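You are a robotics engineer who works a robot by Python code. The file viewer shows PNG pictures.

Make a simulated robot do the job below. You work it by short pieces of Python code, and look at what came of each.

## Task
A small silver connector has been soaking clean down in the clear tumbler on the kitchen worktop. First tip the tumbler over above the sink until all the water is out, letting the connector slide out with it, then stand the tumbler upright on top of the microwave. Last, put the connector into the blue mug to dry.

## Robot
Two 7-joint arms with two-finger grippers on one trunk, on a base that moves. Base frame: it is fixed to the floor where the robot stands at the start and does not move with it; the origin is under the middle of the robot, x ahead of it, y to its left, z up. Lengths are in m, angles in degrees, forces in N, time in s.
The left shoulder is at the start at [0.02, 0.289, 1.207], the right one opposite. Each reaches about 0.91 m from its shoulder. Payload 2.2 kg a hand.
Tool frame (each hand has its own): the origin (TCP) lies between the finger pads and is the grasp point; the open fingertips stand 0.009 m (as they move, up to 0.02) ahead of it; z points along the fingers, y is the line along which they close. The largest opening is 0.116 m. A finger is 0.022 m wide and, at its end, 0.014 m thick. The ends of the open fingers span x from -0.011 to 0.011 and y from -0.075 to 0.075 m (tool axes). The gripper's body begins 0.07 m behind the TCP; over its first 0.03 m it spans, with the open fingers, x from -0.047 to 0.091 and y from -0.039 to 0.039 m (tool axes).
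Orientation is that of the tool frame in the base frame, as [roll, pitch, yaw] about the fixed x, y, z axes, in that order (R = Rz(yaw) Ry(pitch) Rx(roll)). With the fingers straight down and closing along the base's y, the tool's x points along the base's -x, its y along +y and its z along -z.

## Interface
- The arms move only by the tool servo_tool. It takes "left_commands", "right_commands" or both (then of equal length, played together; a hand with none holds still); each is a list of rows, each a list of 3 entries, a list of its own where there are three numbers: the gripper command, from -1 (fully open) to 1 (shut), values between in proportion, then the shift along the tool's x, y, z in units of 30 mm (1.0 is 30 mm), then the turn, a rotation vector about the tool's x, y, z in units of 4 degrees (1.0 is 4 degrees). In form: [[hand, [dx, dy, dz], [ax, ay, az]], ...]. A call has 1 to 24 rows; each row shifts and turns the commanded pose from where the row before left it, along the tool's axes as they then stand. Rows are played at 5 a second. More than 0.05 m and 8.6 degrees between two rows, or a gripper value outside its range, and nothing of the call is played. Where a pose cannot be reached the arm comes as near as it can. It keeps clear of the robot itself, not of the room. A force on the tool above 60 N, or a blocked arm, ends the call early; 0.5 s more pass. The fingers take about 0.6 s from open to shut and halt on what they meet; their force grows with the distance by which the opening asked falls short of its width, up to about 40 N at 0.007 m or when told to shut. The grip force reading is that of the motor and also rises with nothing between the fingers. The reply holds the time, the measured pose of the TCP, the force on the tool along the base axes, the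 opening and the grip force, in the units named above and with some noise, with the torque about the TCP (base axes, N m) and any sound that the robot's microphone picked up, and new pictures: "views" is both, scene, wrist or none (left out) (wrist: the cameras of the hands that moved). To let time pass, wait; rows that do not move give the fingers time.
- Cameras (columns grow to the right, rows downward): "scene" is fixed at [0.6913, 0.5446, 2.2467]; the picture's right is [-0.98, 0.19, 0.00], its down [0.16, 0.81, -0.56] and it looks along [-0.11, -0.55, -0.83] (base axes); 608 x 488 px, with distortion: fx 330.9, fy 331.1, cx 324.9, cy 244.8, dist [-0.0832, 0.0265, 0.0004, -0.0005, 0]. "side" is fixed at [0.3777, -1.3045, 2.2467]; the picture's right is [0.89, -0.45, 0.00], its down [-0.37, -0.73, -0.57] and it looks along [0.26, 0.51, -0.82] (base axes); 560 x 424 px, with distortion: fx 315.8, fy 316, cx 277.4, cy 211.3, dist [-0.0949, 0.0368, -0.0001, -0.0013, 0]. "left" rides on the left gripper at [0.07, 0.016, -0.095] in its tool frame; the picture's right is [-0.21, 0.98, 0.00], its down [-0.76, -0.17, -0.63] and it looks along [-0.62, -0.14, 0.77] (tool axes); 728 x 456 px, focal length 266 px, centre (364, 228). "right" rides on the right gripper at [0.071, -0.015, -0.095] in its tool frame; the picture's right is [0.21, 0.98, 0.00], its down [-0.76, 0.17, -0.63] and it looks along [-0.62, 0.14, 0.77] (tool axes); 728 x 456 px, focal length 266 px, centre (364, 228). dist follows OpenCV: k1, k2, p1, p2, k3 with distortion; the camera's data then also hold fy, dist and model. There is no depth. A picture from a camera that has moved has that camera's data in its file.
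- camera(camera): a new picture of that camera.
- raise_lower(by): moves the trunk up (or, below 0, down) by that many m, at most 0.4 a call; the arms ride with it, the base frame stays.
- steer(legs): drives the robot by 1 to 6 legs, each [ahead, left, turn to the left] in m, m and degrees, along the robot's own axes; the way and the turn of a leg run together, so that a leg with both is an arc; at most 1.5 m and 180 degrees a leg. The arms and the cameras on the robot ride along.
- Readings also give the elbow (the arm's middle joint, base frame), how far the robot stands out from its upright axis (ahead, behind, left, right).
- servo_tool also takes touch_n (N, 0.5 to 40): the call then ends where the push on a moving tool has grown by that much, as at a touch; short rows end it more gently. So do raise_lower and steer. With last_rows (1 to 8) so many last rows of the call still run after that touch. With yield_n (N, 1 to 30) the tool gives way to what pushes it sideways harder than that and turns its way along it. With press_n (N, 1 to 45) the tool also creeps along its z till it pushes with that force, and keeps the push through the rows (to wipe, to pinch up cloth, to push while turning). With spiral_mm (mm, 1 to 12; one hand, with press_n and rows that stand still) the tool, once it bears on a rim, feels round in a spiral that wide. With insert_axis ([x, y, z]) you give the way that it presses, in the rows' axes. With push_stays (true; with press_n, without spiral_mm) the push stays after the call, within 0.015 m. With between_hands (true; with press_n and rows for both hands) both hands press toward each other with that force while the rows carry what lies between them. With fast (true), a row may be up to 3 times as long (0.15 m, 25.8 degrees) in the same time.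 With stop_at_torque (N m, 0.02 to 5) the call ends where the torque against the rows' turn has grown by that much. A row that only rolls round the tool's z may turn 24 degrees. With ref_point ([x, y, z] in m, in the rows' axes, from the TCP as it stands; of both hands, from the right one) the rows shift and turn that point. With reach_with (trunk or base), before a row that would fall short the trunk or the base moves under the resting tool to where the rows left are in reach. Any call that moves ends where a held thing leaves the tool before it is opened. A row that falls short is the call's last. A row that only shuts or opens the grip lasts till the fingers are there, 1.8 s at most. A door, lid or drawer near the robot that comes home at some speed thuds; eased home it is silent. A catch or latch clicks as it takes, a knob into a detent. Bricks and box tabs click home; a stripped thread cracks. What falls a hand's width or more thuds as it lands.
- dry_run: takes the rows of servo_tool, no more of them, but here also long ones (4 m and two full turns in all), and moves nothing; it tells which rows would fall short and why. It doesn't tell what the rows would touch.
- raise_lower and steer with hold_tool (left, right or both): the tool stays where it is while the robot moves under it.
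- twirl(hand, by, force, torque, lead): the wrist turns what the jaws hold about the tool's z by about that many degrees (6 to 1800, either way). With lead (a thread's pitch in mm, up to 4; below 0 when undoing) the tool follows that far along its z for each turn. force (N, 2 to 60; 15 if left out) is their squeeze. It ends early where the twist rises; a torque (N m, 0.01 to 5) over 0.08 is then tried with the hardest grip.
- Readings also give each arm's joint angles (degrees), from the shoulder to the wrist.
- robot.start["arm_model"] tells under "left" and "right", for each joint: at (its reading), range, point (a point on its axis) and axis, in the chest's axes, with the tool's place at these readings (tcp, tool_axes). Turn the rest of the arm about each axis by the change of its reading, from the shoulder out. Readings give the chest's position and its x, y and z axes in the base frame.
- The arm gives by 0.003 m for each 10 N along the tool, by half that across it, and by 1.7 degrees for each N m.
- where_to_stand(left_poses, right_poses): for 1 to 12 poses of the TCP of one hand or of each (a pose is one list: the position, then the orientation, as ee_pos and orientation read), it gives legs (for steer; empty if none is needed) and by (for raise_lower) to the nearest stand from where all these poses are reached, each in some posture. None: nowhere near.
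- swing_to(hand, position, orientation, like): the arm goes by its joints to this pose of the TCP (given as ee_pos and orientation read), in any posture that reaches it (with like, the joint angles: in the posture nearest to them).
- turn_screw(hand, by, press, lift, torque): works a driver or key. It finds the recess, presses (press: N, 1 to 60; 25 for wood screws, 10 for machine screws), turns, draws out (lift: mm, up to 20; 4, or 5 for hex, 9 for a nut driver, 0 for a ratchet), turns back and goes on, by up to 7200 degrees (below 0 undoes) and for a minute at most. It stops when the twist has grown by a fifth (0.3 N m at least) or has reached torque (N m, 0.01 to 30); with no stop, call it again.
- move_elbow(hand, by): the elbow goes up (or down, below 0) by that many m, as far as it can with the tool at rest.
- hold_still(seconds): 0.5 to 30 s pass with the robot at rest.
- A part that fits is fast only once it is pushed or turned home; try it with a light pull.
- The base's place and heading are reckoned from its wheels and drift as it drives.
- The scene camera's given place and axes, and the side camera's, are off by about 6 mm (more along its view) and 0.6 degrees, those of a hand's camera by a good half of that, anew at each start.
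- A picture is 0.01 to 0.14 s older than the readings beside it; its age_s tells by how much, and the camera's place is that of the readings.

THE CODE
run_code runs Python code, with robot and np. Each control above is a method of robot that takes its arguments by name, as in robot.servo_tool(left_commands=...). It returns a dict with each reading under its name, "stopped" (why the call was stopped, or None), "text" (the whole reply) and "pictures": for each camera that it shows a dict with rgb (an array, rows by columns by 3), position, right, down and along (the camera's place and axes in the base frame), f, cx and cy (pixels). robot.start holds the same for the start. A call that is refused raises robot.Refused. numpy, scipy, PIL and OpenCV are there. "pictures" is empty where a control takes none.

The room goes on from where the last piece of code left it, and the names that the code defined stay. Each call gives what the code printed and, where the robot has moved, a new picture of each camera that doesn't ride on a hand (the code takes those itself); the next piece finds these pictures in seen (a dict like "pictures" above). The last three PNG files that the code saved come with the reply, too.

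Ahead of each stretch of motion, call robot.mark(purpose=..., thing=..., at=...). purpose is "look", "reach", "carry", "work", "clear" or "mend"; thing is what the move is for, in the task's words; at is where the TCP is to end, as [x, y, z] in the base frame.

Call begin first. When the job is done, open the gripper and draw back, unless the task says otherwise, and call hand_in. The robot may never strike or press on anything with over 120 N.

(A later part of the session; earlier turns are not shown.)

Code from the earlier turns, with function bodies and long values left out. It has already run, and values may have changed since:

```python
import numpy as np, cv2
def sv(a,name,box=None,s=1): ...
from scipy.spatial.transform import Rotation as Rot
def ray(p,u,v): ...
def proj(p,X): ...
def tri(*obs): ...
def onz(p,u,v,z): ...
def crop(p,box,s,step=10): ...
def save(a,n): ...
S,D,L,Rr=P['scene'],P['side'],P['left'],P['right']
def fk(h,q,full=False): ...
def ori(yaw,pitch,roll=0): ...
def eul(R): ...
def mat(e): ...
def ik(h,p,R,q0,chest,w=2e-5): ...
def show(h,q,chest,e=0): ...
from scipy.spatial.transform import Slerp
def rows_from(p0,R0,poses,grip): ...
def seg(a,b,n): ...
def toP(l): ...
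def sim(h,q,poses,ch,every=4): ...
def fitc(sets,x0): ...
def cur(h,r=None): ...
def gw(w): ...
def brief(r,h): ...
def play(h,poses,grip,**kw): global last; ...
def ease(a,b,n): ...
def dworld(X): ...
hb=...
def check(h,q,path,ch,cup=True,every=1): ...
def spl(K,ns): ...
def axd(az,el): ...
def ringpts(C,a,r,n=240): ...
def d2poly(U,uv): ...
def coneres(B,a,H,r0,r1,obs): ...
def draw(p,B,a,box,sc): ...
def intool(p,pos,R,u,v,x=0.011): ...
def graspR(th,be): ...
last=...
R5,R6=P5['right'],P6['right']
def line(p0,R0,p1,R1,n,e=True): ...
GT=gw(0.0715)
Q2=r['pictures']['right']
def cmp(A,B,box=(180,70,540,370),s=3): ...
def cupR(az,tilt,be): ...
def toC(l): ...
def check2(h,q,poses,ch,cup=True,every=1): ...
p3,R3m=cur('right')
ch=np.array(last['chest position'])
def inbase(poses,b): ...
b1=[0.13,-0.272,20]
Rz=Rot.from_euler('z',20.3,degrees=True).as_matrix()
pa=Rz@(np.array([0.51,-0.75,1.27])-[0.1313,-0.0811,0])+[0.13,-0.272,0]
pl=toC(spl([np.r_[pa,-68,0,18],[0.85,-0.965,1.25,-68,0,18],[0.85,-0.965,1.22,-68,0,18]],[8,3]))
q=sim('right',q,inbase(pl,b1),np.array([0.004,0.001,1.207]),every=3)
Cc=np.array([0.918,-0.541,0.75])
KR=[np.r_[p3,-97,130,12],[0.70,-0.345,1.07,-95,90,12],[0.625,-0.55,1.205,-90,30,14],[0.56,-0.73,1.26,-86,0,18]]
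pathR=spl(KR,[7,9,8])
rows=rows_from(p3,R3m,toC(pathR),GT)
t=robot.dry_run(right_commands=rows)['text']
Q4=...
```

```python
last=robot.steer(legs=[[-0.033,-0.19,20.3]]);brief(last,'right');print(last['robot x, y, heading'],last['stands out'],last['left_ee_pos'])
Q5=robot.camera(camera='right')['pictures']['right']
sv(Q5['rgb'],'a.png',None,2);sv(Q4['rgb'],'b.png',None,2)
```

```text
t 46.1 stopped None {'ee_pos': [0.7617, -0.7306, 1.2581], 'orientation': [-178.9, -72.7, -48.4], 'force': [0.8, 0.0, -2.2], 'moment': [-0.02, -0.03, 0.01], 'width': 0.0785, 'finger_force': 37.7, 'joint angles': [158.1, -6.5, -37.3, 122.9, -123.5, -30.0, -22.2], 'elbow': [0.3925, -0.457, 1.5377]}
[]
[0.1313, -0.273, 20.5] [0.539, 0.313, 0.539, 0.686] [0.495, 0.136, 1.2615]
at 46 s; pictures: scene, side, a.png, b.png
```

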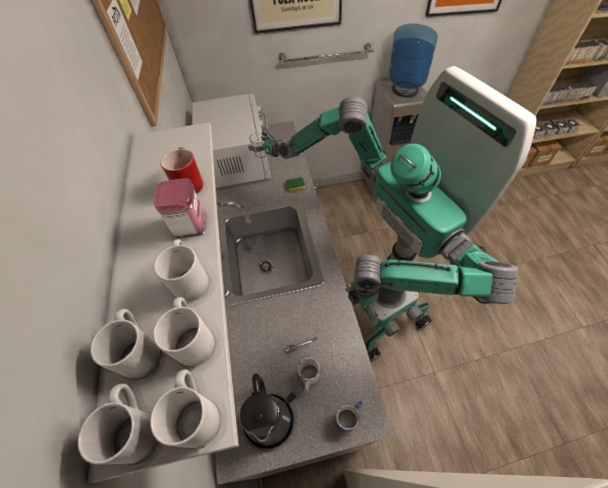

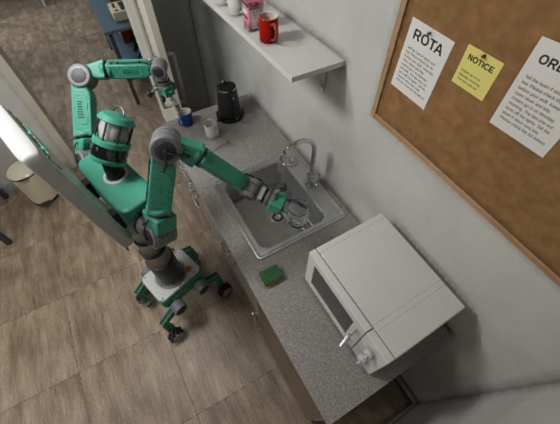

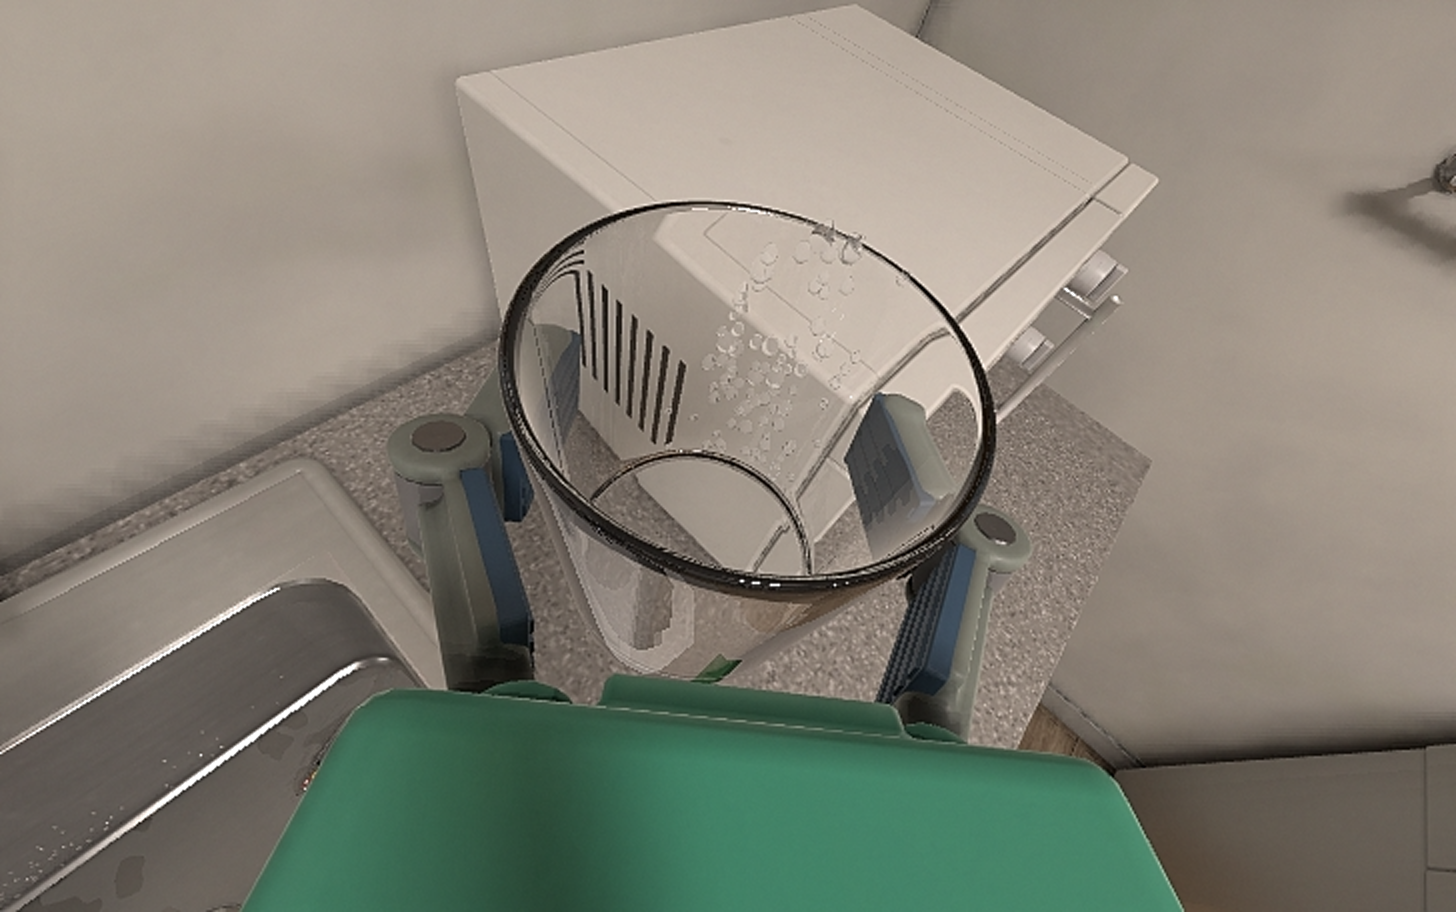

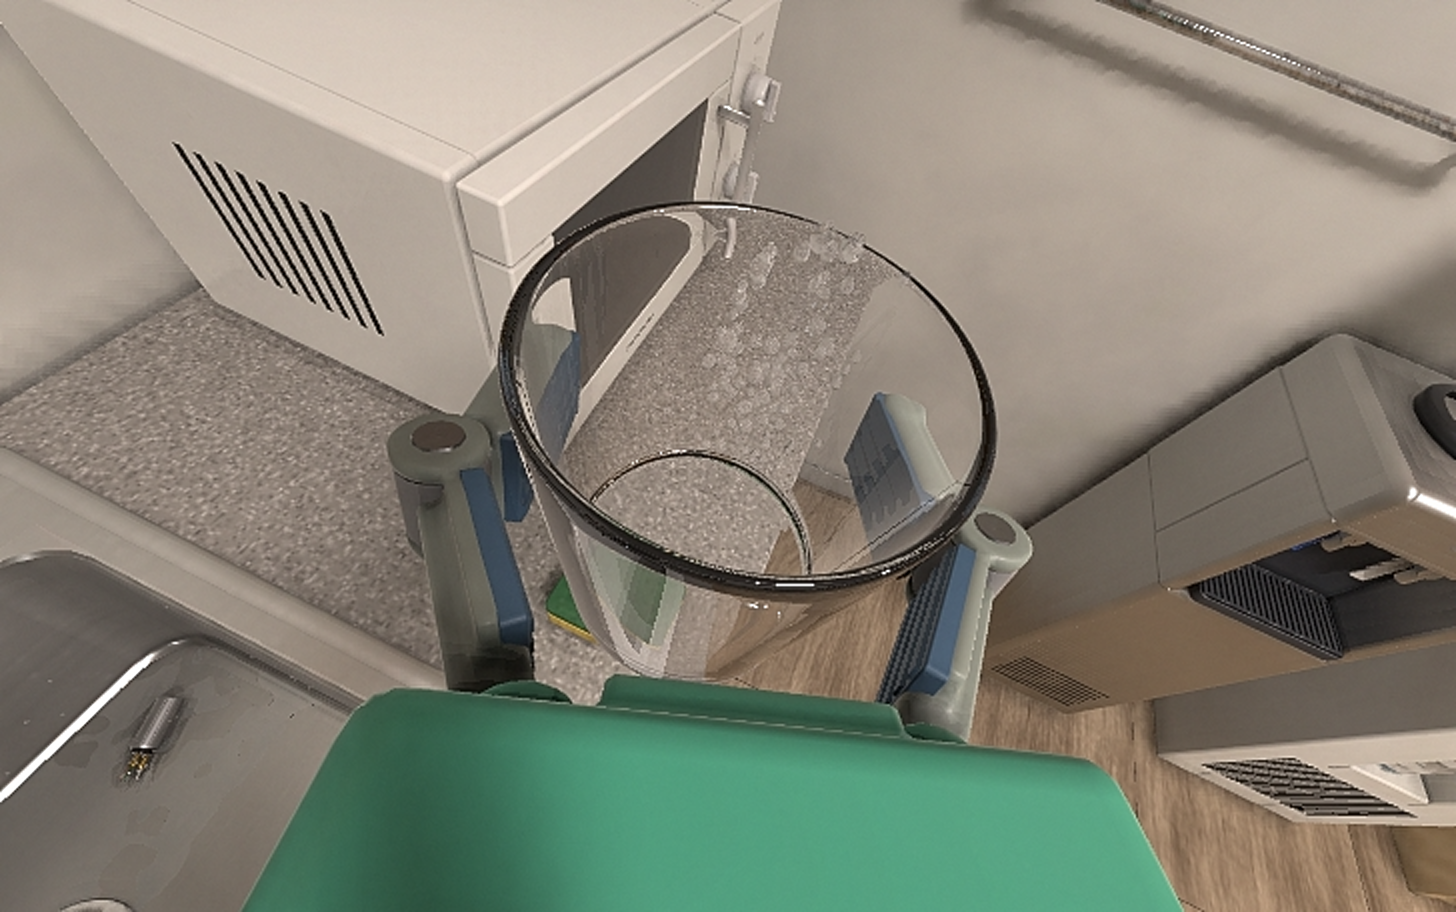

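```python
print('seam corner',tri((Q4,236,81),(Q5,433,196)))
print('back-left',tri((Q5,228.5,39),(D,380,213)),'front-right',tri((Q5,579,89),(D,388,363),(S,253.5,93.2)))
print('conn',onz(Q4,72,374,.747),onz(Q4,86,351,.747),tri((Q4,71.5,376),(R5,535,341)))
p0,R0=cur('right')
Rpl=cupR(-68,0,18)
# level the measured cup axis
aw=Rpl@np.array([0.9546,-0.014,-0.297]);aw/=np.linalg.norm(aw)
Rpl=Rot.from_rotvec(np.cross(aw,[0,0,1.])).as_matrix()@Rpl
tgt=np.array([0.86,-0.975,1.238])
pts=spl([p0,[0.845,-0.935,1.257],tgt],[8,5])
sl=Slerp([0,1],Rot.from_matrix([R0,Rpl]))
poses=[(p,sl(min(1,(i+1)/9)).as_matrix()) for i,p in enumerate(pts)]
t=robot.dry_run(right_commands=rows_from(p0,R0,poses,GT))['text'];print(t)
if 'every row is in reach' in t:
    r=play('right',poses,GT,views='none')
    if r['stopped'] is None:
        p0,R0=cur('right')
        r=play('right',[(p0-[0,0,.004*(i+1)],R0) for i in range(8)],GT,touch_n=3,views='wrist')
        Q6=r['pictures']['right'];save(cmp(Q2,Q6),'a.png')
```

```text
seam corner (array([ 0.7768, -0.8798,  1.1646]), [0.0066, 0.0066])
back-left (array([ 1.0983, -0.8374,  1.1705]), [0.0033, 0.0033]) front-right (array([ 0.7627, -1.3212,  1.1669]), [0.0066, 0.0033, 0.0098])
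conn [ 0.9138 -0.5239  0.747 ] [ 0.9269 -0.558   0.747 ] (array([ 0.9095, -0.5217,  0.7479]), [0.0015, 0.0015])
every row is in reach
t 49.8 stopped None {'ee_pos': [0.8559, -0.9731, 1.2389], 'orientation': [-178.0, -72.9, -52.3], 'force': [0.4, -0.5, -2.4], 'moment': [-0.03, -0.02, 0.03], 'width': 0.0785, 'finger_force': 37.9, 'joint angles': [147.5, 26.0, -48.9, 84.3, -135.1, -19.4, -28.1], 'elbow': [0.4893, -0.638, 1.4649]}
["right joints allow a turn about the tool's z of: [240.0, -190.0]"]
t 51.1 stopped stopped in row 4 (right hand): the force on the tool changed by as much as was asked; the commanded pose now lies on the row's line, as far along as the tool got {'ee_pos': [0.8578, -0.9739, 1.234], 'orientation': [-177.8, -72.7, -52.5], 'force': [-0.1, -0.7, -2.0], 'moment': [0.0, -0.06, -0.02], 'width': 0.0785, 'finger_force': 37.7, 'joint angles': [147.4, 26.7, -48.2, 84.5, -135.8, -20.4, -27.7], 'elbow': [0.4903, -0.6431, 1.4636]}
["right joints allow a turn about the tool's z of: [240.0, -190.0]", "stopped in row 4 (right hand): the force on the tool changed by as much as was asked; the commanded pose now lies on the row's line, as far along as the tool got"]
at 51 s; pictures: scene, side, a.png
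```

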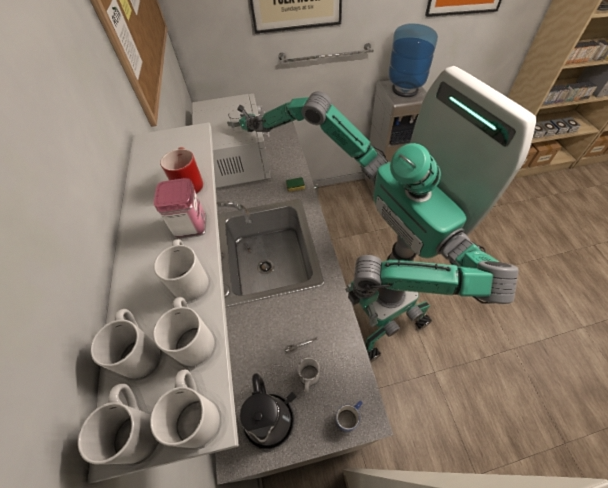

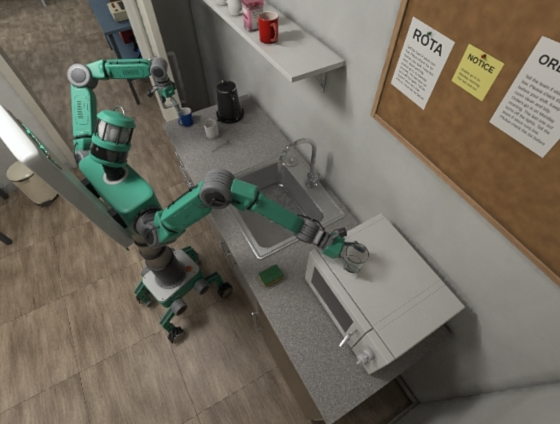

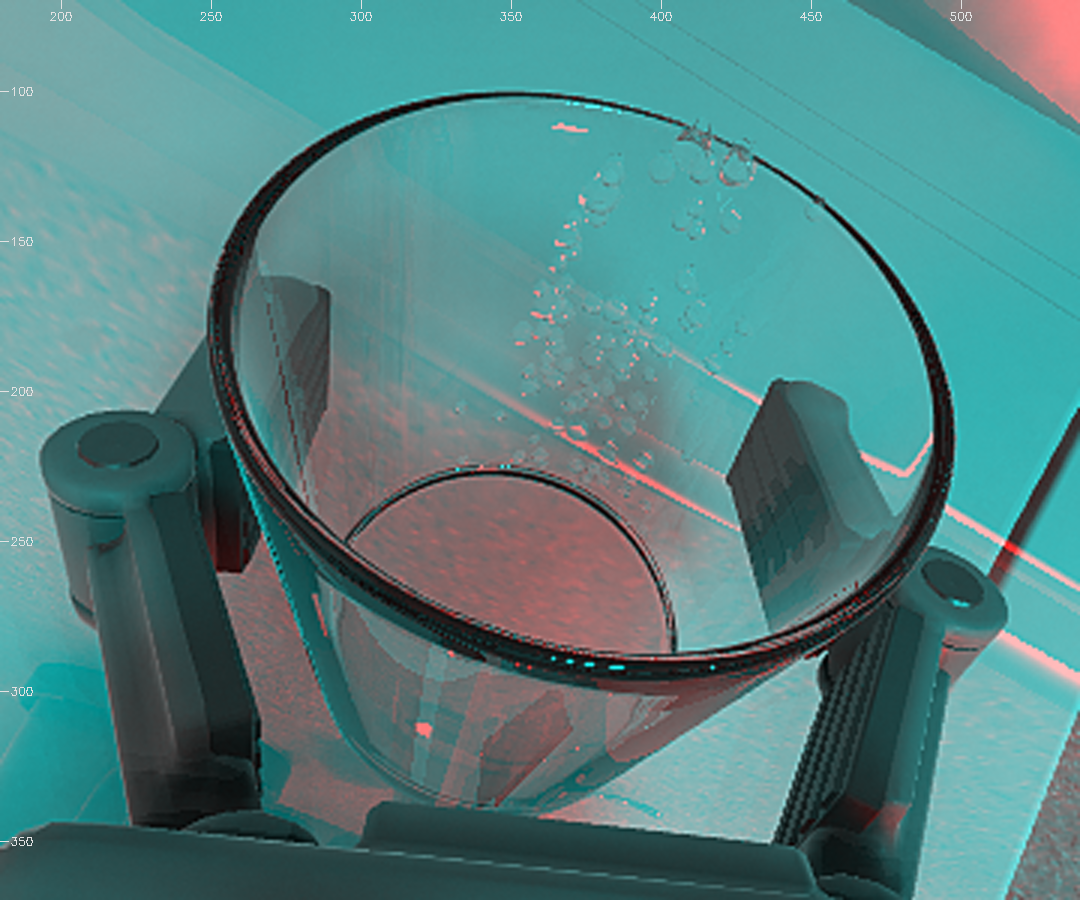

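```python
p0,R0=cur('right')
r=play('right',[(p0-[0,0,.001],R0)]*4,GT,views='wrist')
sv(r['pictures']['right']['rgb'],'a.png',None,2)
save(crop(robot.camera(camera='side')['pictures']['side'],(300,215,400,300),9,10),'b.png')
```

```text
t 51.9 stopped None {'ee_pos': [0.8578, -0.9741, 1.2339], 'orientation': [-177.3, -72.7, -52.8], 'force': [0.6, 0.8, -0.2], 'mean force': [-0.14, 0.28, -0.41], 'moment': [0.08, -0.06, 0.01], 'width': 0.0785, 'finger_force': 37.3, 'joint angles': [147.4, 26.8, -48.2, 84.4, -135.9, -20.3, -27.7], 'elbow': [0.4897, -0.645, 1.4618]}
["right joints allow a turn about the tool's z of: [240.0, -190.0]"]
at 52 s; pictures: scene, side, a.png, b.png
```

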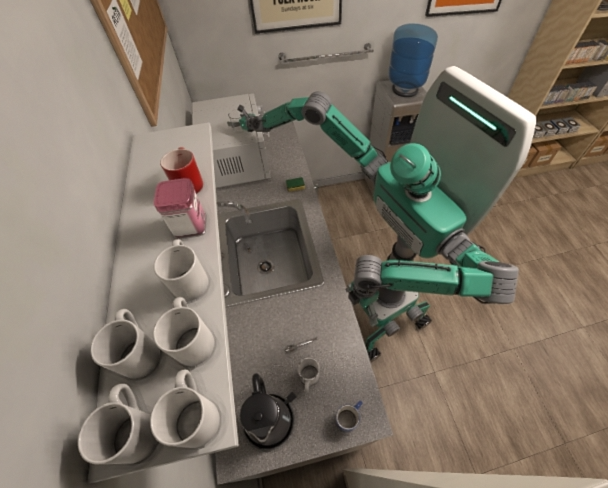

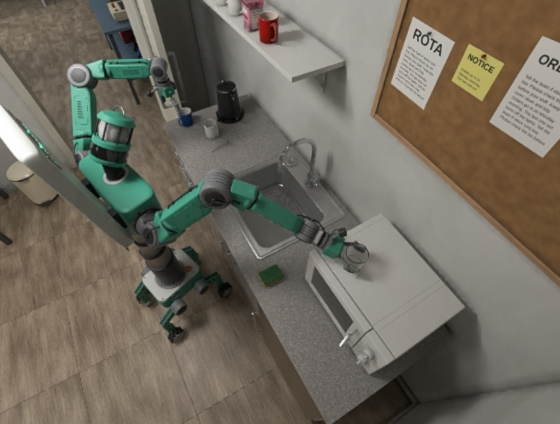

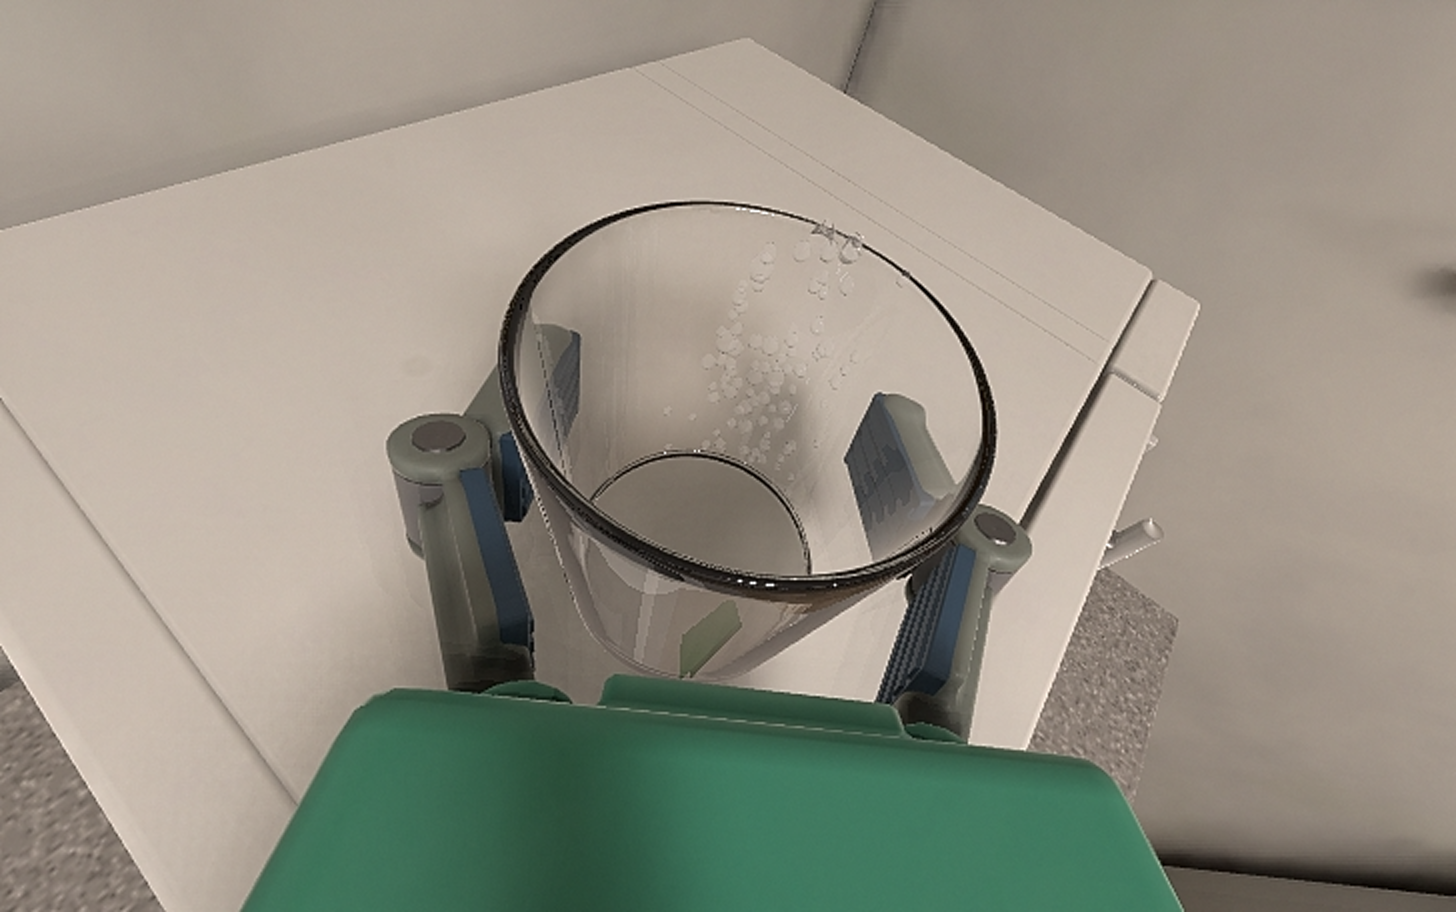

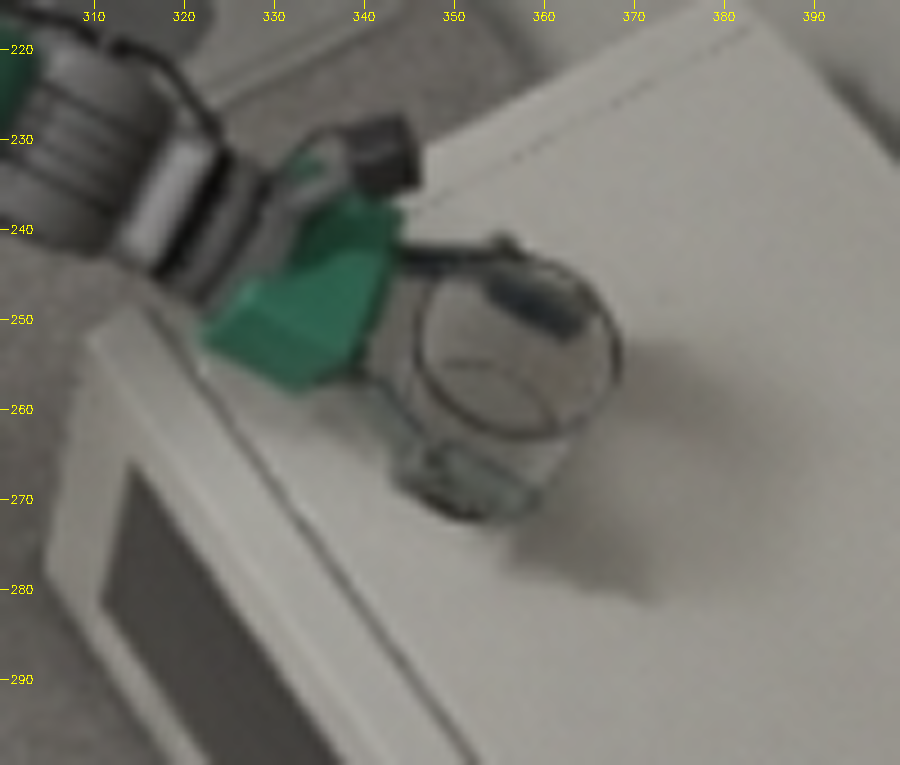

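```python
p0,R0=cur('right')
pb=p0-0.11*R0[:,2]+[0,0,0.005]
robot.mark(purpose='clear',thing='clear tumbler',at=[float(x) for x in pb])
poses=[(p0,R0)]*4+line(p0,R0,pb,R0,6)
r=play('right',poses,[gw(.082),gw(.095),-1,-1]+[-1]*6,views='wrist')
Q7=r['pictures']['right'];sv(Q7['rgb'],'a.png',None,2)
save(crop(Q4,(45,335,105,400),12,10),'b.png')
```

```text
t 55.0 stopped None {'ee_pos': [0.7888, -0.8937, 1.2694], 'orientation': [-177.2, -72.6, -52.9], 'force': [0.4, 0.2, -0.6], 'moment': [-0.02, -0.03, 0.02], 'width': 0.1144, 'finger_force': 0.0, 'joint angles': [158.6, 13.9, -48.4, 105.7, -136.3, -26.0, -26.0], 'elbow': [0.4269, -0.5866, 1.5265]}
["right joints allow a turn about the tool's z of: [220.0, -190.0]"]
at 55 s; pictures: scene, side, a.png, b.png
```

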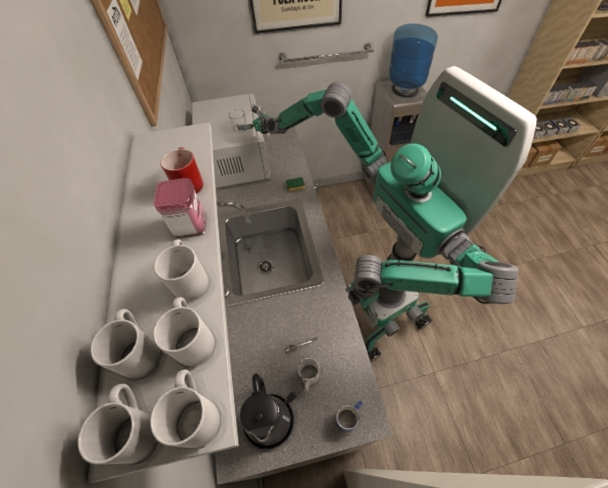

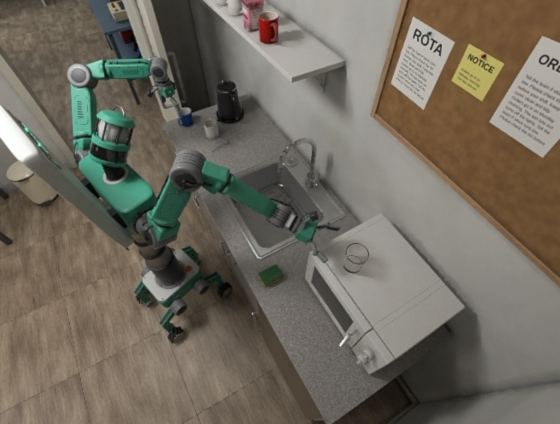

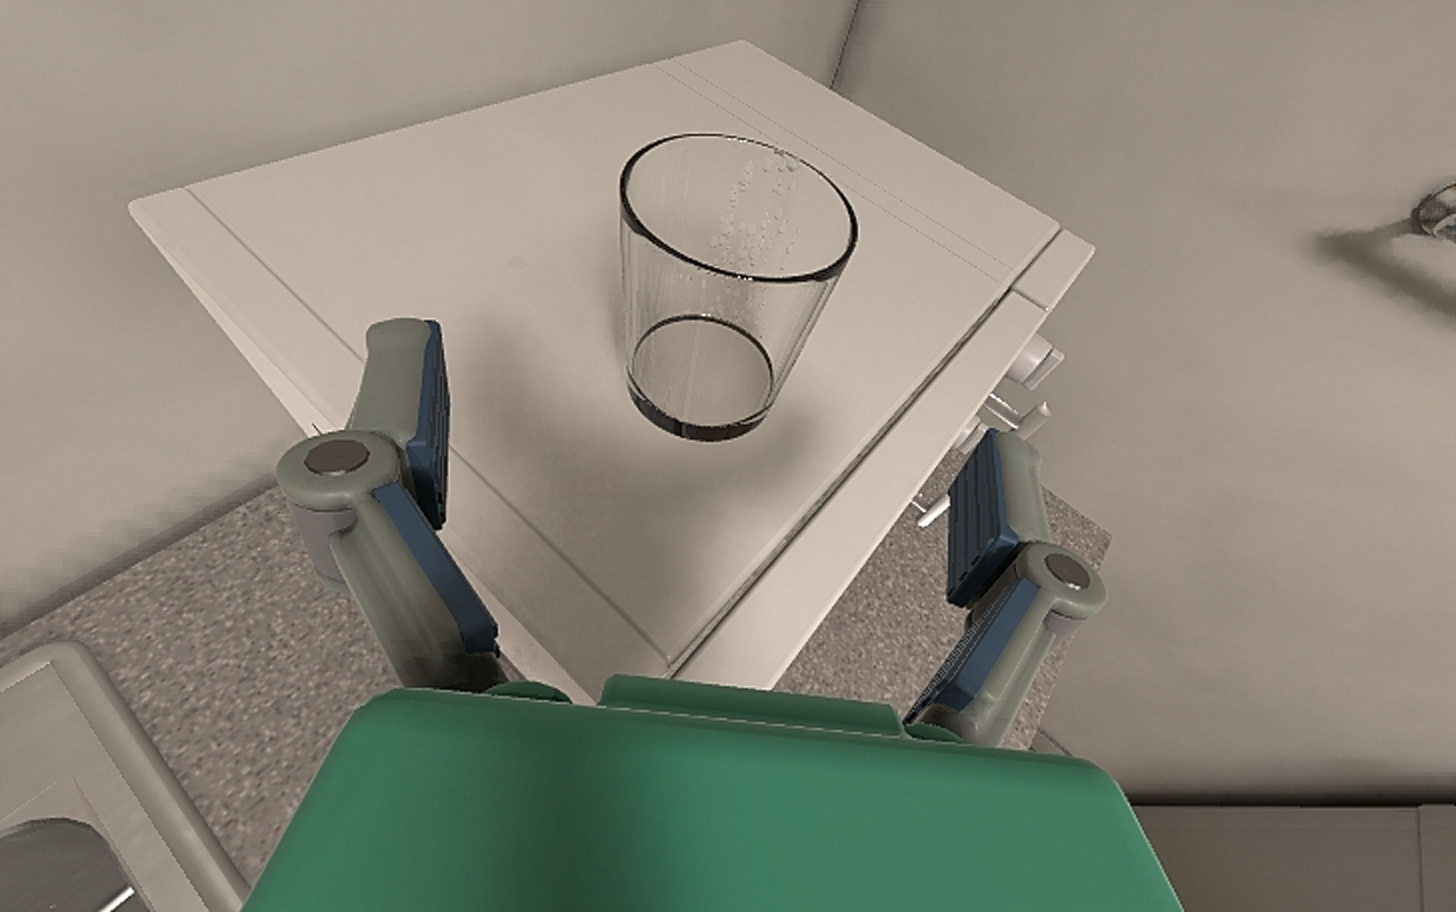

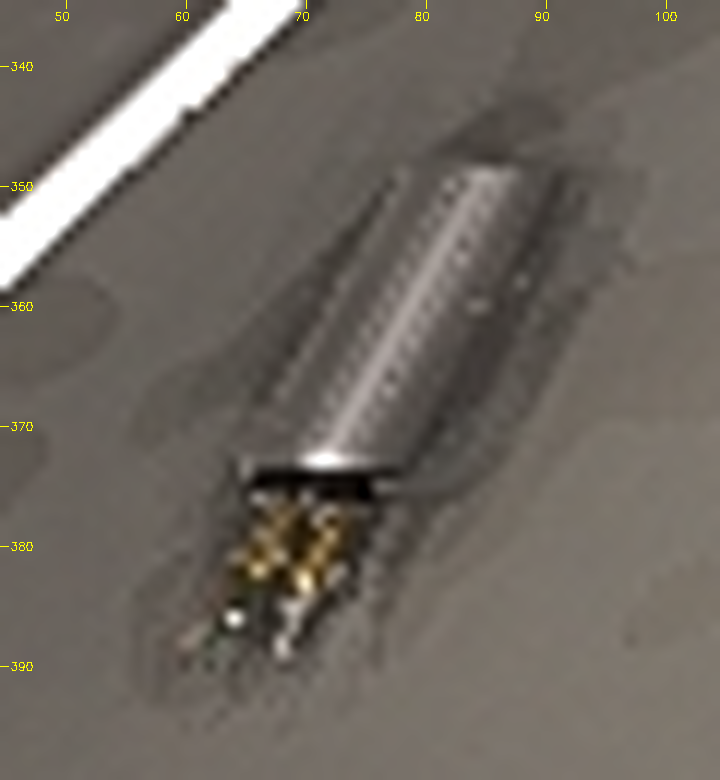

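```python
print(onz(Q4,71.5,373.5,.747),onz(Q4,85,348.5,.747),onz(Q4,65,373.5,.747),onz(Q4,78,373.5,.747))
print('walls',[onz(Q4,*uv,.742) for uv in [(30,372),(60,343),(110,323),(150,343)]])
def check3(h,poses,dz=0,every=1,q=None,c=None,Rc=None,hbx=None):
    q=np.array(last[h+'_joint angles'] if q is None else q,float)
    c=np.array(last['chest position'])+[0,0,dz] if c is None else c
    Rc=np.array(last['chest axes']).T if Rc is None else Rc
    hbx=hb if hbx is None else hbx
    for i,(p,R) in enumerate(poses):
        q,e=ik(h,Rc.T@(p-c),Rc.T@R,q,np.zeros(3))
        _,_,pts,ax=fk(h,q,True);w=Rc@pts[5]+c;el=Rc@pts[3]+c
        fa=dworld(np.array([w+(el-w)*t for t in np.linspace(0,1,12)])).min()
        ha=dworld(np.array([p+(w-p)*t for t in np.linspace(.6,1,6)])).min()
        if i%every==every-1: print(i,np.round(q).astype(int),'e%.3f'%e,'fore %.3f handax %.3f body %.3f'%(fa,ha,dworld(hbx@R.T+p).min()),'p',p.round(3),'w',w.round(2),'el',el.round(2))
    return q
hb2=np.array([[x,y,z] for x in np.linspace(-.047,.091,5) for y in (-.042,0,.042) for z in (-.07,-.1,-.13)]+[[x,y,z] for x in (-.012,.012) for y in (-.05,.05) for z in (-.03,-.06)])
p0,R0=cur('right')
Rc_=ori(-64,52,0);gp=np.array([0.917,-0.535,0.7615]);prec=gp-0.075*Rc_[:,2];print(prec)
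KC=[np.r_[p0,-50,17.5,0],[0.715,-0.74,1.24,-50,26,0],[0.735,-0.55,1.0,-56,48,0],[0.80,-0.50,0.865,-62,52,0],np.r_[prec,-64,52,0]]
pathC=spl(KC,[6,9,5,4])
poses=toP(pathC)+line(prec,Rc_,gp,Rc_,4)
check3('right',poses,every=2,hbx=hb2)
rows=rows_from(p0,R0,toP(pathC),-1)
print(max(np.linalg.norm(x[1])*.03 for x in rows),max(np.linalg.norm(x[2])*4 for x in rows))
print(robot.dry_run(right_commands=rows_from(p0,R0,poses[1::2],-1))['text'])
```

```text
[ 0.9151 -0.5241  0.747 ] [ 0.9318 -0.5601  0.747 ] [ 0.9236 -0.5198  0.747 ] [ 0.9065 -0.5284  0.747 ]
walls [array([ 0.9741, -0.4975,  0.742 ]), array([ 0.9772, -0.5477,  0.742 ]), array([ 0.9376, -0.6088,  0.742 ]), array([ 0.8493, -0.6146,  0.742 ])]
[ 0.89675838 -0.49349853  0.82060081]
1 [ 159    9  -47  111 -134  -26  -26] e0.000 fore 0.230 handax 0.161 body 0.090 p [ 0.77  -0.864  1.265] w [ 0.64 -0.71  1.33] el [ 0.42 -0.56  1.53]
3 [ 161    0  -45  122 -128  -25  -25] e0.000 fore 0.283 handax 0.204 body 0.113 p [ 0.734 -0.801  1.255] w [ 0.61 -0.65  1.33] el [ 0.39 -0.51  1.55]
5 [ 159  -10  -42  127 -118  -19  -27] e0.000 fore 0.329 handax 0.247 body 0.146 p [ 0.715 -0.74   1.24 ] w [ 0.6  -0.6   1.33] el [ 0.38 -0.44  1.54]
7 [ 153  -19  -41  128 -102  -11  -32] e0.000 fore 0.303 handax 0.272 body 0.167 p [ 0.716 -0.692  1.209] w [ 0.6  -0.55  1.31] el [ 0.39 -0.38  1.51]
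9 [152 -16 -31 127 -83 -16 -45] e0.000 fore 0.262 handax 0.245 body 0.195 p [ 0.719 -0.645  1.157] w [ 0.62 -0.51  1.28] el [ 0.4  -0.39  1.51]
11 [146 -14 -23 124 -75 -20 -44] e0.000 fore 0.223 handax 0.206 body 0.159 p [ 0.724 -0.601  1.093] w [ 0.63 -0.48  1.23] el [ 0.43 -0.39  1.49]
13 [139 -12 -18 119 -70 -21 -42] e0.000 fore 0.191 handax 0.178 body 0.132 p [ 0.731 -0.565  1.029] w [ 0.65 -0.45  1.18] el [ 0.47 -0.38  1.46]
15 [131 -11 -15 113 -67 -23 -39] e0.000 fore 0.169 handax 0.156 body 0.092 p [ 0.742 -0.537  0.971] w [ 0.67 -0.42  1.13] el [ 0.5  -0.38  1.42]
17 [121  -8 -12 102 -62 -27 -40] e0.000 fore 0.136 handax 0.134 body 0.076 p [ 0.767 -0.513  0.911] w [ 0.7  -0.4   1.07] el [ 0.54 -0.38  1.37]
19 [113  -4  -9  90 -59 -33 -44] e0.000 fore 0.117 handax 0.117 body 0.092 p [ 0.8   -0.5    0.865] w [ 0.74 -0.39  1.03] el [ 0.57 -0.4   1.32]
21 [103   1  -6  71 -55 -41 -53] e0.000 fore 0.088 handax 0.100 body 0.092 p [ 0.857 -0.495  0.835] w [ 0.8  -0.38  1.  ] el [ 0.59 -0.42  1.26]
23 [ 96   5  -2  55 -52 -47 -61] e0.000 fore 0.076 handax 0.103 body 0.053 p [ 0.897 -0.493  0.821] w [ 0.84 -0.38  0.98] el [ 0.6  -0.44  1.22]
25 [ 91   7  -2  48 -52 -47 -64] e0.000 fore 0.092 handax 0.120 body 0.040 p [ 0.907 -0.514  0.791] w [ 0.85 -0.4   0.95] el [ 0.61 -0.45  1.18]
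27 [ 84   9   0  38 -51 -48 -68] e0.000 fore 0.118 handax 0.111 body 0.031 p [ 0.917 -0.535  0.762] w [ 0.86 -0.42  0.93] el [ 0.6  -0.47  1.14]
0.03904020606862913 3.033963301904816
every row is in reach
at 55 s; pictures: scene, side
```

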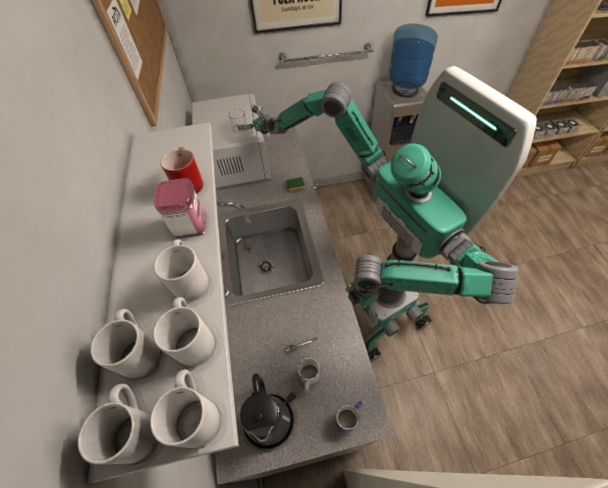

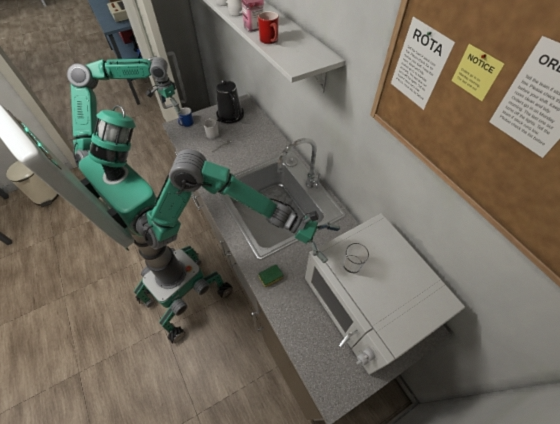

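```python
prec=np.array([0.893,-0.495,0.797])
KC=[np.r_[p0,-50,17.5,0],[0.715,-0.735,1.235,-50,26,0],[0.732,-0.55,0.98,-56,48,0],[0.795,-0.503,0.835,-62,52,0],np.r_[prec,-65,52,0]]
pathC=spl(KC,[6,9,5,4])
check3('right',toP(pathC),every=2,hbx=hb2)
gC=[-1]*4+list(np.linspace(-1,gw(.046),10))+[gw(.046)]*10
rows=rows_from(p0,R0,toP(pathC),gC)
print(max(np.linalg.norm(x[1])*.03 for x in rows))
t=robot.dry_run(right_commands=rows)['text'];print(t)
if 'every row is in reach' in t:
    robot.mark(purpose='reach',thing='silver connector',at=[0.917,-0.535,0.76])
    r=play('right',toP(pathC),gC,views='wrist')
    Q8=robot.camera(camera='right')['pictures']['right'];sv(Q8['rgb'],'a.png',None,2)
```

```text
1 [ 159    9  -47  112 -134  -26  -26] e0.000 fore 0.231 handax 0.161 body 0.090 p [ 0.77  -0.863  1.265] w [ 0.64 -0.71  1.33] el [ 0.42 -0.56  1.53]
3 [ 161    0  -44  122 -128  -25  -25] e0.000 fore 0.284 handax 0.204 body 0.112 p [ 0.734 -0.797  1.252] w [ 0.61 -0.65  1.33] el [ 0.39 -0.51  1.55]
5 [ 159  -10  -41  128 -117  -20  -26] e0.000 fore 0.330 handax 0.249 body 0.147 p [ 0.715 -0.735  1.235] w [ 0.6  -0.59  1.33] el [ 0.38 -0.44  1.54]
7 [ 154  -17  -39  128 -103  -14  -31] e0.000 fore 0.299 handax 0.274 body 0.168 p [ 0.716 -0.688  1.202] w [ 0.6  -0.55  1.31] el [ 0.39 -0.39  1.52]
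9 [150 -17 -31 127 -86 -16 -39] e0.000 fore 0.258 handax 0.242 body 0.194 p [ 0.719 -0.641  1.146] w [ 0.61 -0.51  1.27] el [ 0.41 -0.38  1.5 ]
11 [144 -15 -23 124 -78 -19 -39] e0.000 fore 0.222 handax 0.206 body 0.159 p [ 0.723 -0.599  1.078] w [ 0.63 -0.48  1.22] el [ 0.44 -0.38  1.48]
13 [136 -13 -19 119 -74 -20 -36] e0.000 fore 0.193 handax 0.179 body 0.120 p [ 0.729 -0.564  1.011] w [ 0.65 -0.45  1.16] el [ 0.48 -0.37  1.44]
15 [127 -12 -16 113 -71 -21 -33] e0.000 fore 0.172 handax 0.151 body 0.071 p [ 0.738 -0.538  0.949] w [ 0.66 -0.42  1.11] el [ 0.51 -0.37  1.4 ]
17 [117  -8 -13 101 -66 -26 -34] e0.000 fore 0.148 handax 0.125 body 0.062 p [ 0.762 -0.516  0.882] w [ 0.7  -0.4   1.04] el [ 0.55 -0.38  1.35]
19 [109  -4  -9  88 -62 -32 -39] e0.000 fore 0.134 handax 0.139 body 0.087 p [ 0.795 -0.503  0.835] w [ 0.73 -0.39  1.  ] el [ 0.58 -0.4   1.3 ]
21 [100   2  -5  69 -57 -41 -51] e0.000 fore 0.104 handax 0.124 body 0.085 p [ 0.852 -0.497  0.809] w [ 0.8  -0.38  0.97] el [ 0.6  -0.43  1.24]
23 [ 93   5  -1  52 -54 -48 -60] e0.000 fore 0.091 handax 0.126 body 0.053 p [ 0.893 -0.495  0.797] w [ 0.84 -0.38  0.96] el [ 0.6  -0.44  1.2 ]
0.04014736783497252
every row is in reach
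t 60.8 stopped None {'ee_pos': [0.8937, -0.4961, 0.7957], 'orientation': [179.9, -38.3, -65.0], 'force': [-0.3, 0.3, -1.3], 'moment': [-0.03, 0.0, -0.01], 'width': 0.0444, 'finger_force': 0.2, 'joint angles': [93.7, 6.0, 0.2, 53.8, -56.3, -47.7, -58.0], 'elbow': [0.6032, -0.4411, 1.2003]}
["right joints allow a turn about the tool's z of: [270.0, -110.0]"]
at 61 s; pictures: scene, side, a.png
```

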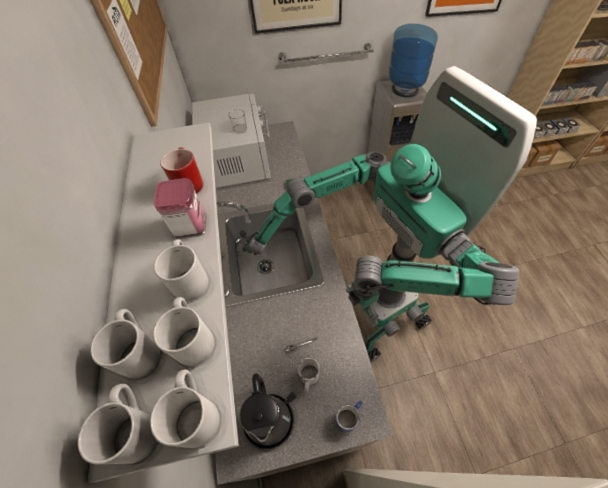

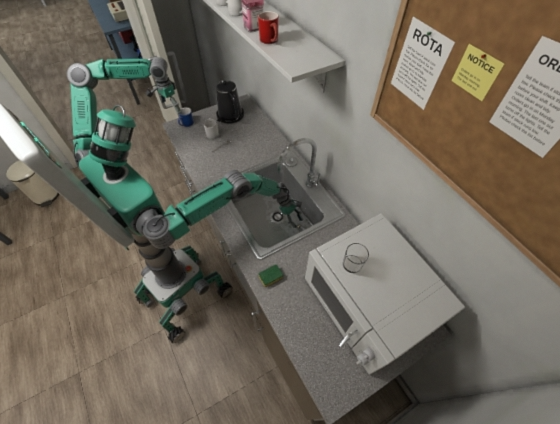

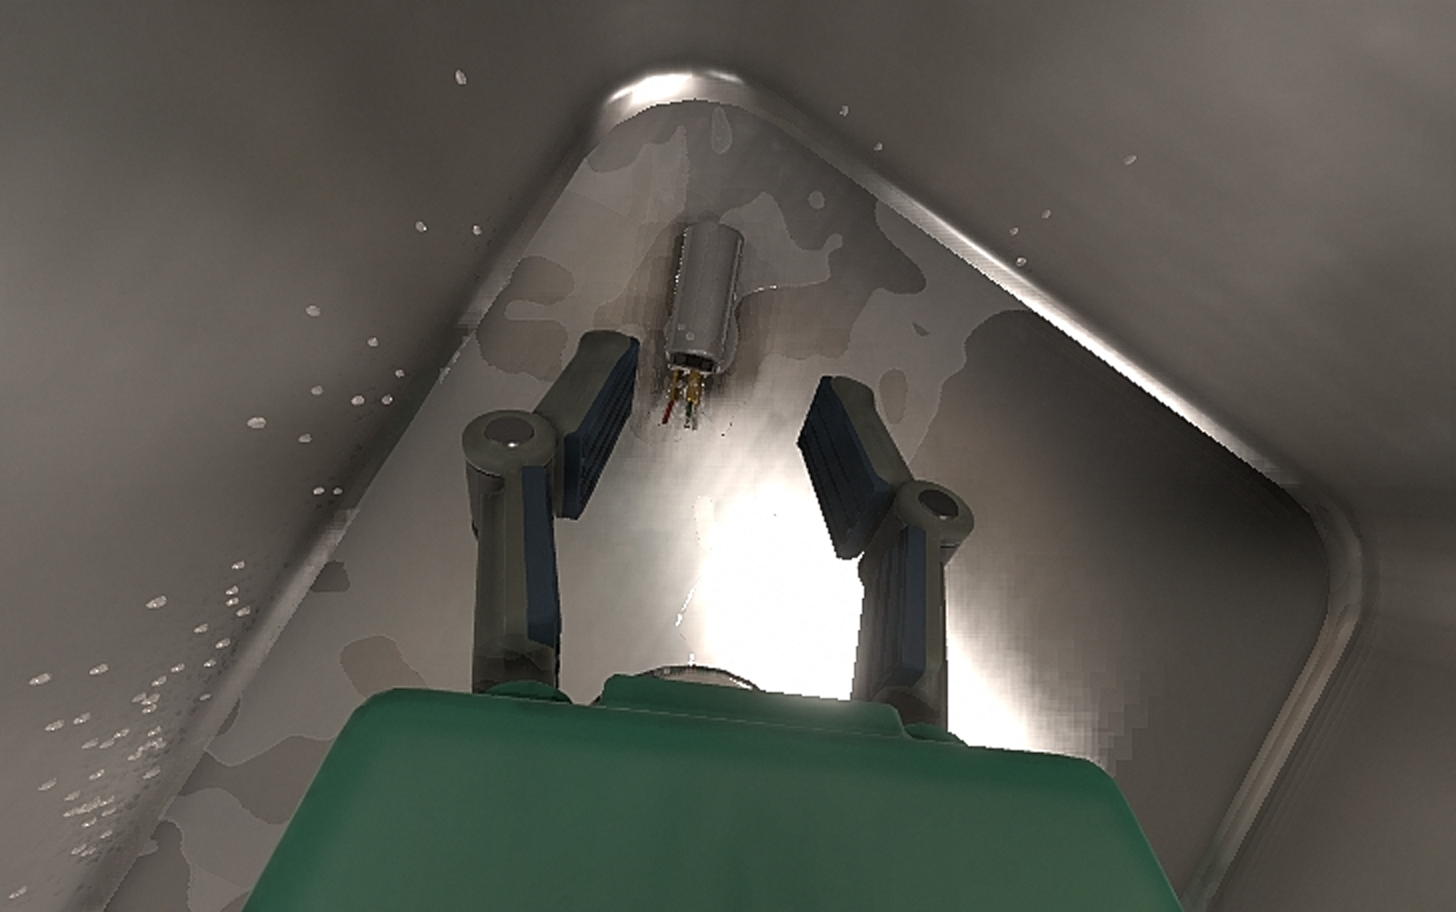

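```python
save(crop(Q8,(310,100,400,225),8,10),'a.png')
p8,R8=cur('right')
for z in (.743,.747,.751):
    a=onz(Q8,347,178,z);b=onz(Q8,357,115,z)
    print(z,a,b,np.linalg.norm(a-b).round(4),np.degrees(np.arctan2(*(b-a)[[1,0]])).round(1),np.linalg.norm(onz(Q8,337.5,143,z)-onz(Q8,366.5,148,z)).round(4))
print(tri((Q8,347,179),(Q4,71.5,374),(R5,535.5,341.5)),tri((Q8,357,115),(Q4,85,348.5)))
print('tips',intool(Q8,p8,R8,319,170),intool(Q8,p8,R8,411,189))
```

```text
0.743 [ 0.9136 -0.5159  0.743 ] [ 0.9314 -0.5529  0.743 ] 0.0411 -64.3 0.0189
0.747 [ 0.9135 -0.5152  0.747 ] [ 0.9309 -0.5514  0.747 ] 0.0402 -64.3 0.0185
0.751 [ 0.9134 -0.5146  0.751 ] [ 0.9303 -0.5498  0.751 ] 0.039 -64.4 0.0181
(array([ 0.9119, -0.5205,  0.7468]), [0.0059, 0.0039, 0.0044]) (array([ 0.9343, -0.5569,  0.7386]), [0.0031, 0.0031])
tips [ 0.011  -0.0252  0.0183] [0.011  0.02   0.0174]
at 61 s; pictures: a.png
```

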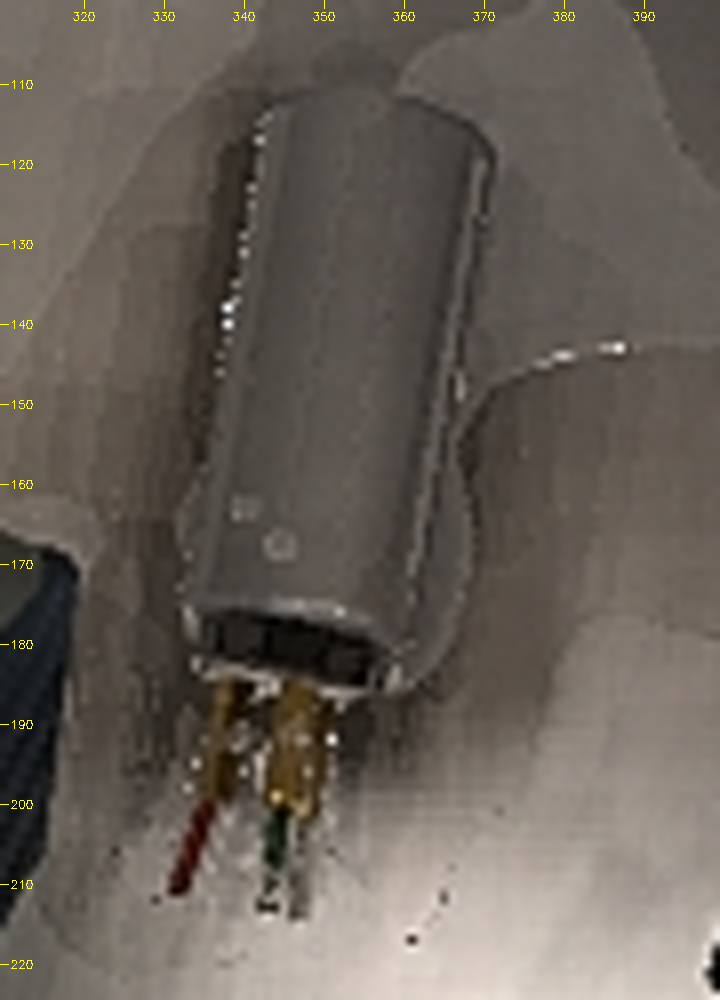

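```python
Rc_=ori(-64.3,52,0);g0=np.array([0.9192,-0.527,0.769])
r=play('right',line(p8,R8,g0,Rc_,4),gw(.046),views='none')
if r['stopped'] is None:
    p0,R0=cur('right')
    poses=[(np.r_[g0[:2],p0[2]-.003*(i+1)],Rc_) for i in range(7)]
    r=play('right',poses,gw(.046),touch_n=2.5,views='wrist')
    Q9=r['pictures']['right'];sv(Q9['rgb'],'a.png',(200,60,540,380),3)
```

```text
t 62.0 stopped None {'ee_pos': [0.9191, -0.5272, 0.7702], 'orientation': [179.8, -38.0, -64.3], 'force': [0.4, 0.2, 0.8], 'moment': [-0.01, 0.0, -0.01], 'width': 0.0444, 'finger_force': 0.1, 'joint angles': [85.6, 9.7, 2.2, 40.2, -54.6, -49.0, -66.4], 'elbow': [0.6038, -0.4663, 1.1518]}
["right joints allow a turn about the tool's z of: [260.0, -100.0]"]
t 63.4 stopped stopped in row 4 (right hand): the force on the tool changed by as much as was asked; the commanded pose now lies on the row's line, as far along as the tool got {'ee_pos': [0.921, -0.5264, 0.7624], 'orientation': [179.9, -38.0, -64.3], 'force': [-1.4, -0.1, 2.3], 'moment': [0.0, -0.03, 0.04], 'width': 0.0444, 'finger_force': 0.1, 'joint angles': [83.8, 9.6, 2.6, 37.7, -54.1, -49.3, -67.1], 'elbow': [0.602, -0.4645, 1.1383]}
["right joints allow a turn about the tool's z of: [260.0, -100.0]", "stopped in row 4 (right hand): the force on the tool changed by as much as was asked; the commanded pose now lies on the row's line, as far along as the tool got"]
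at 63 s; pictures: scene, side, a.png
```

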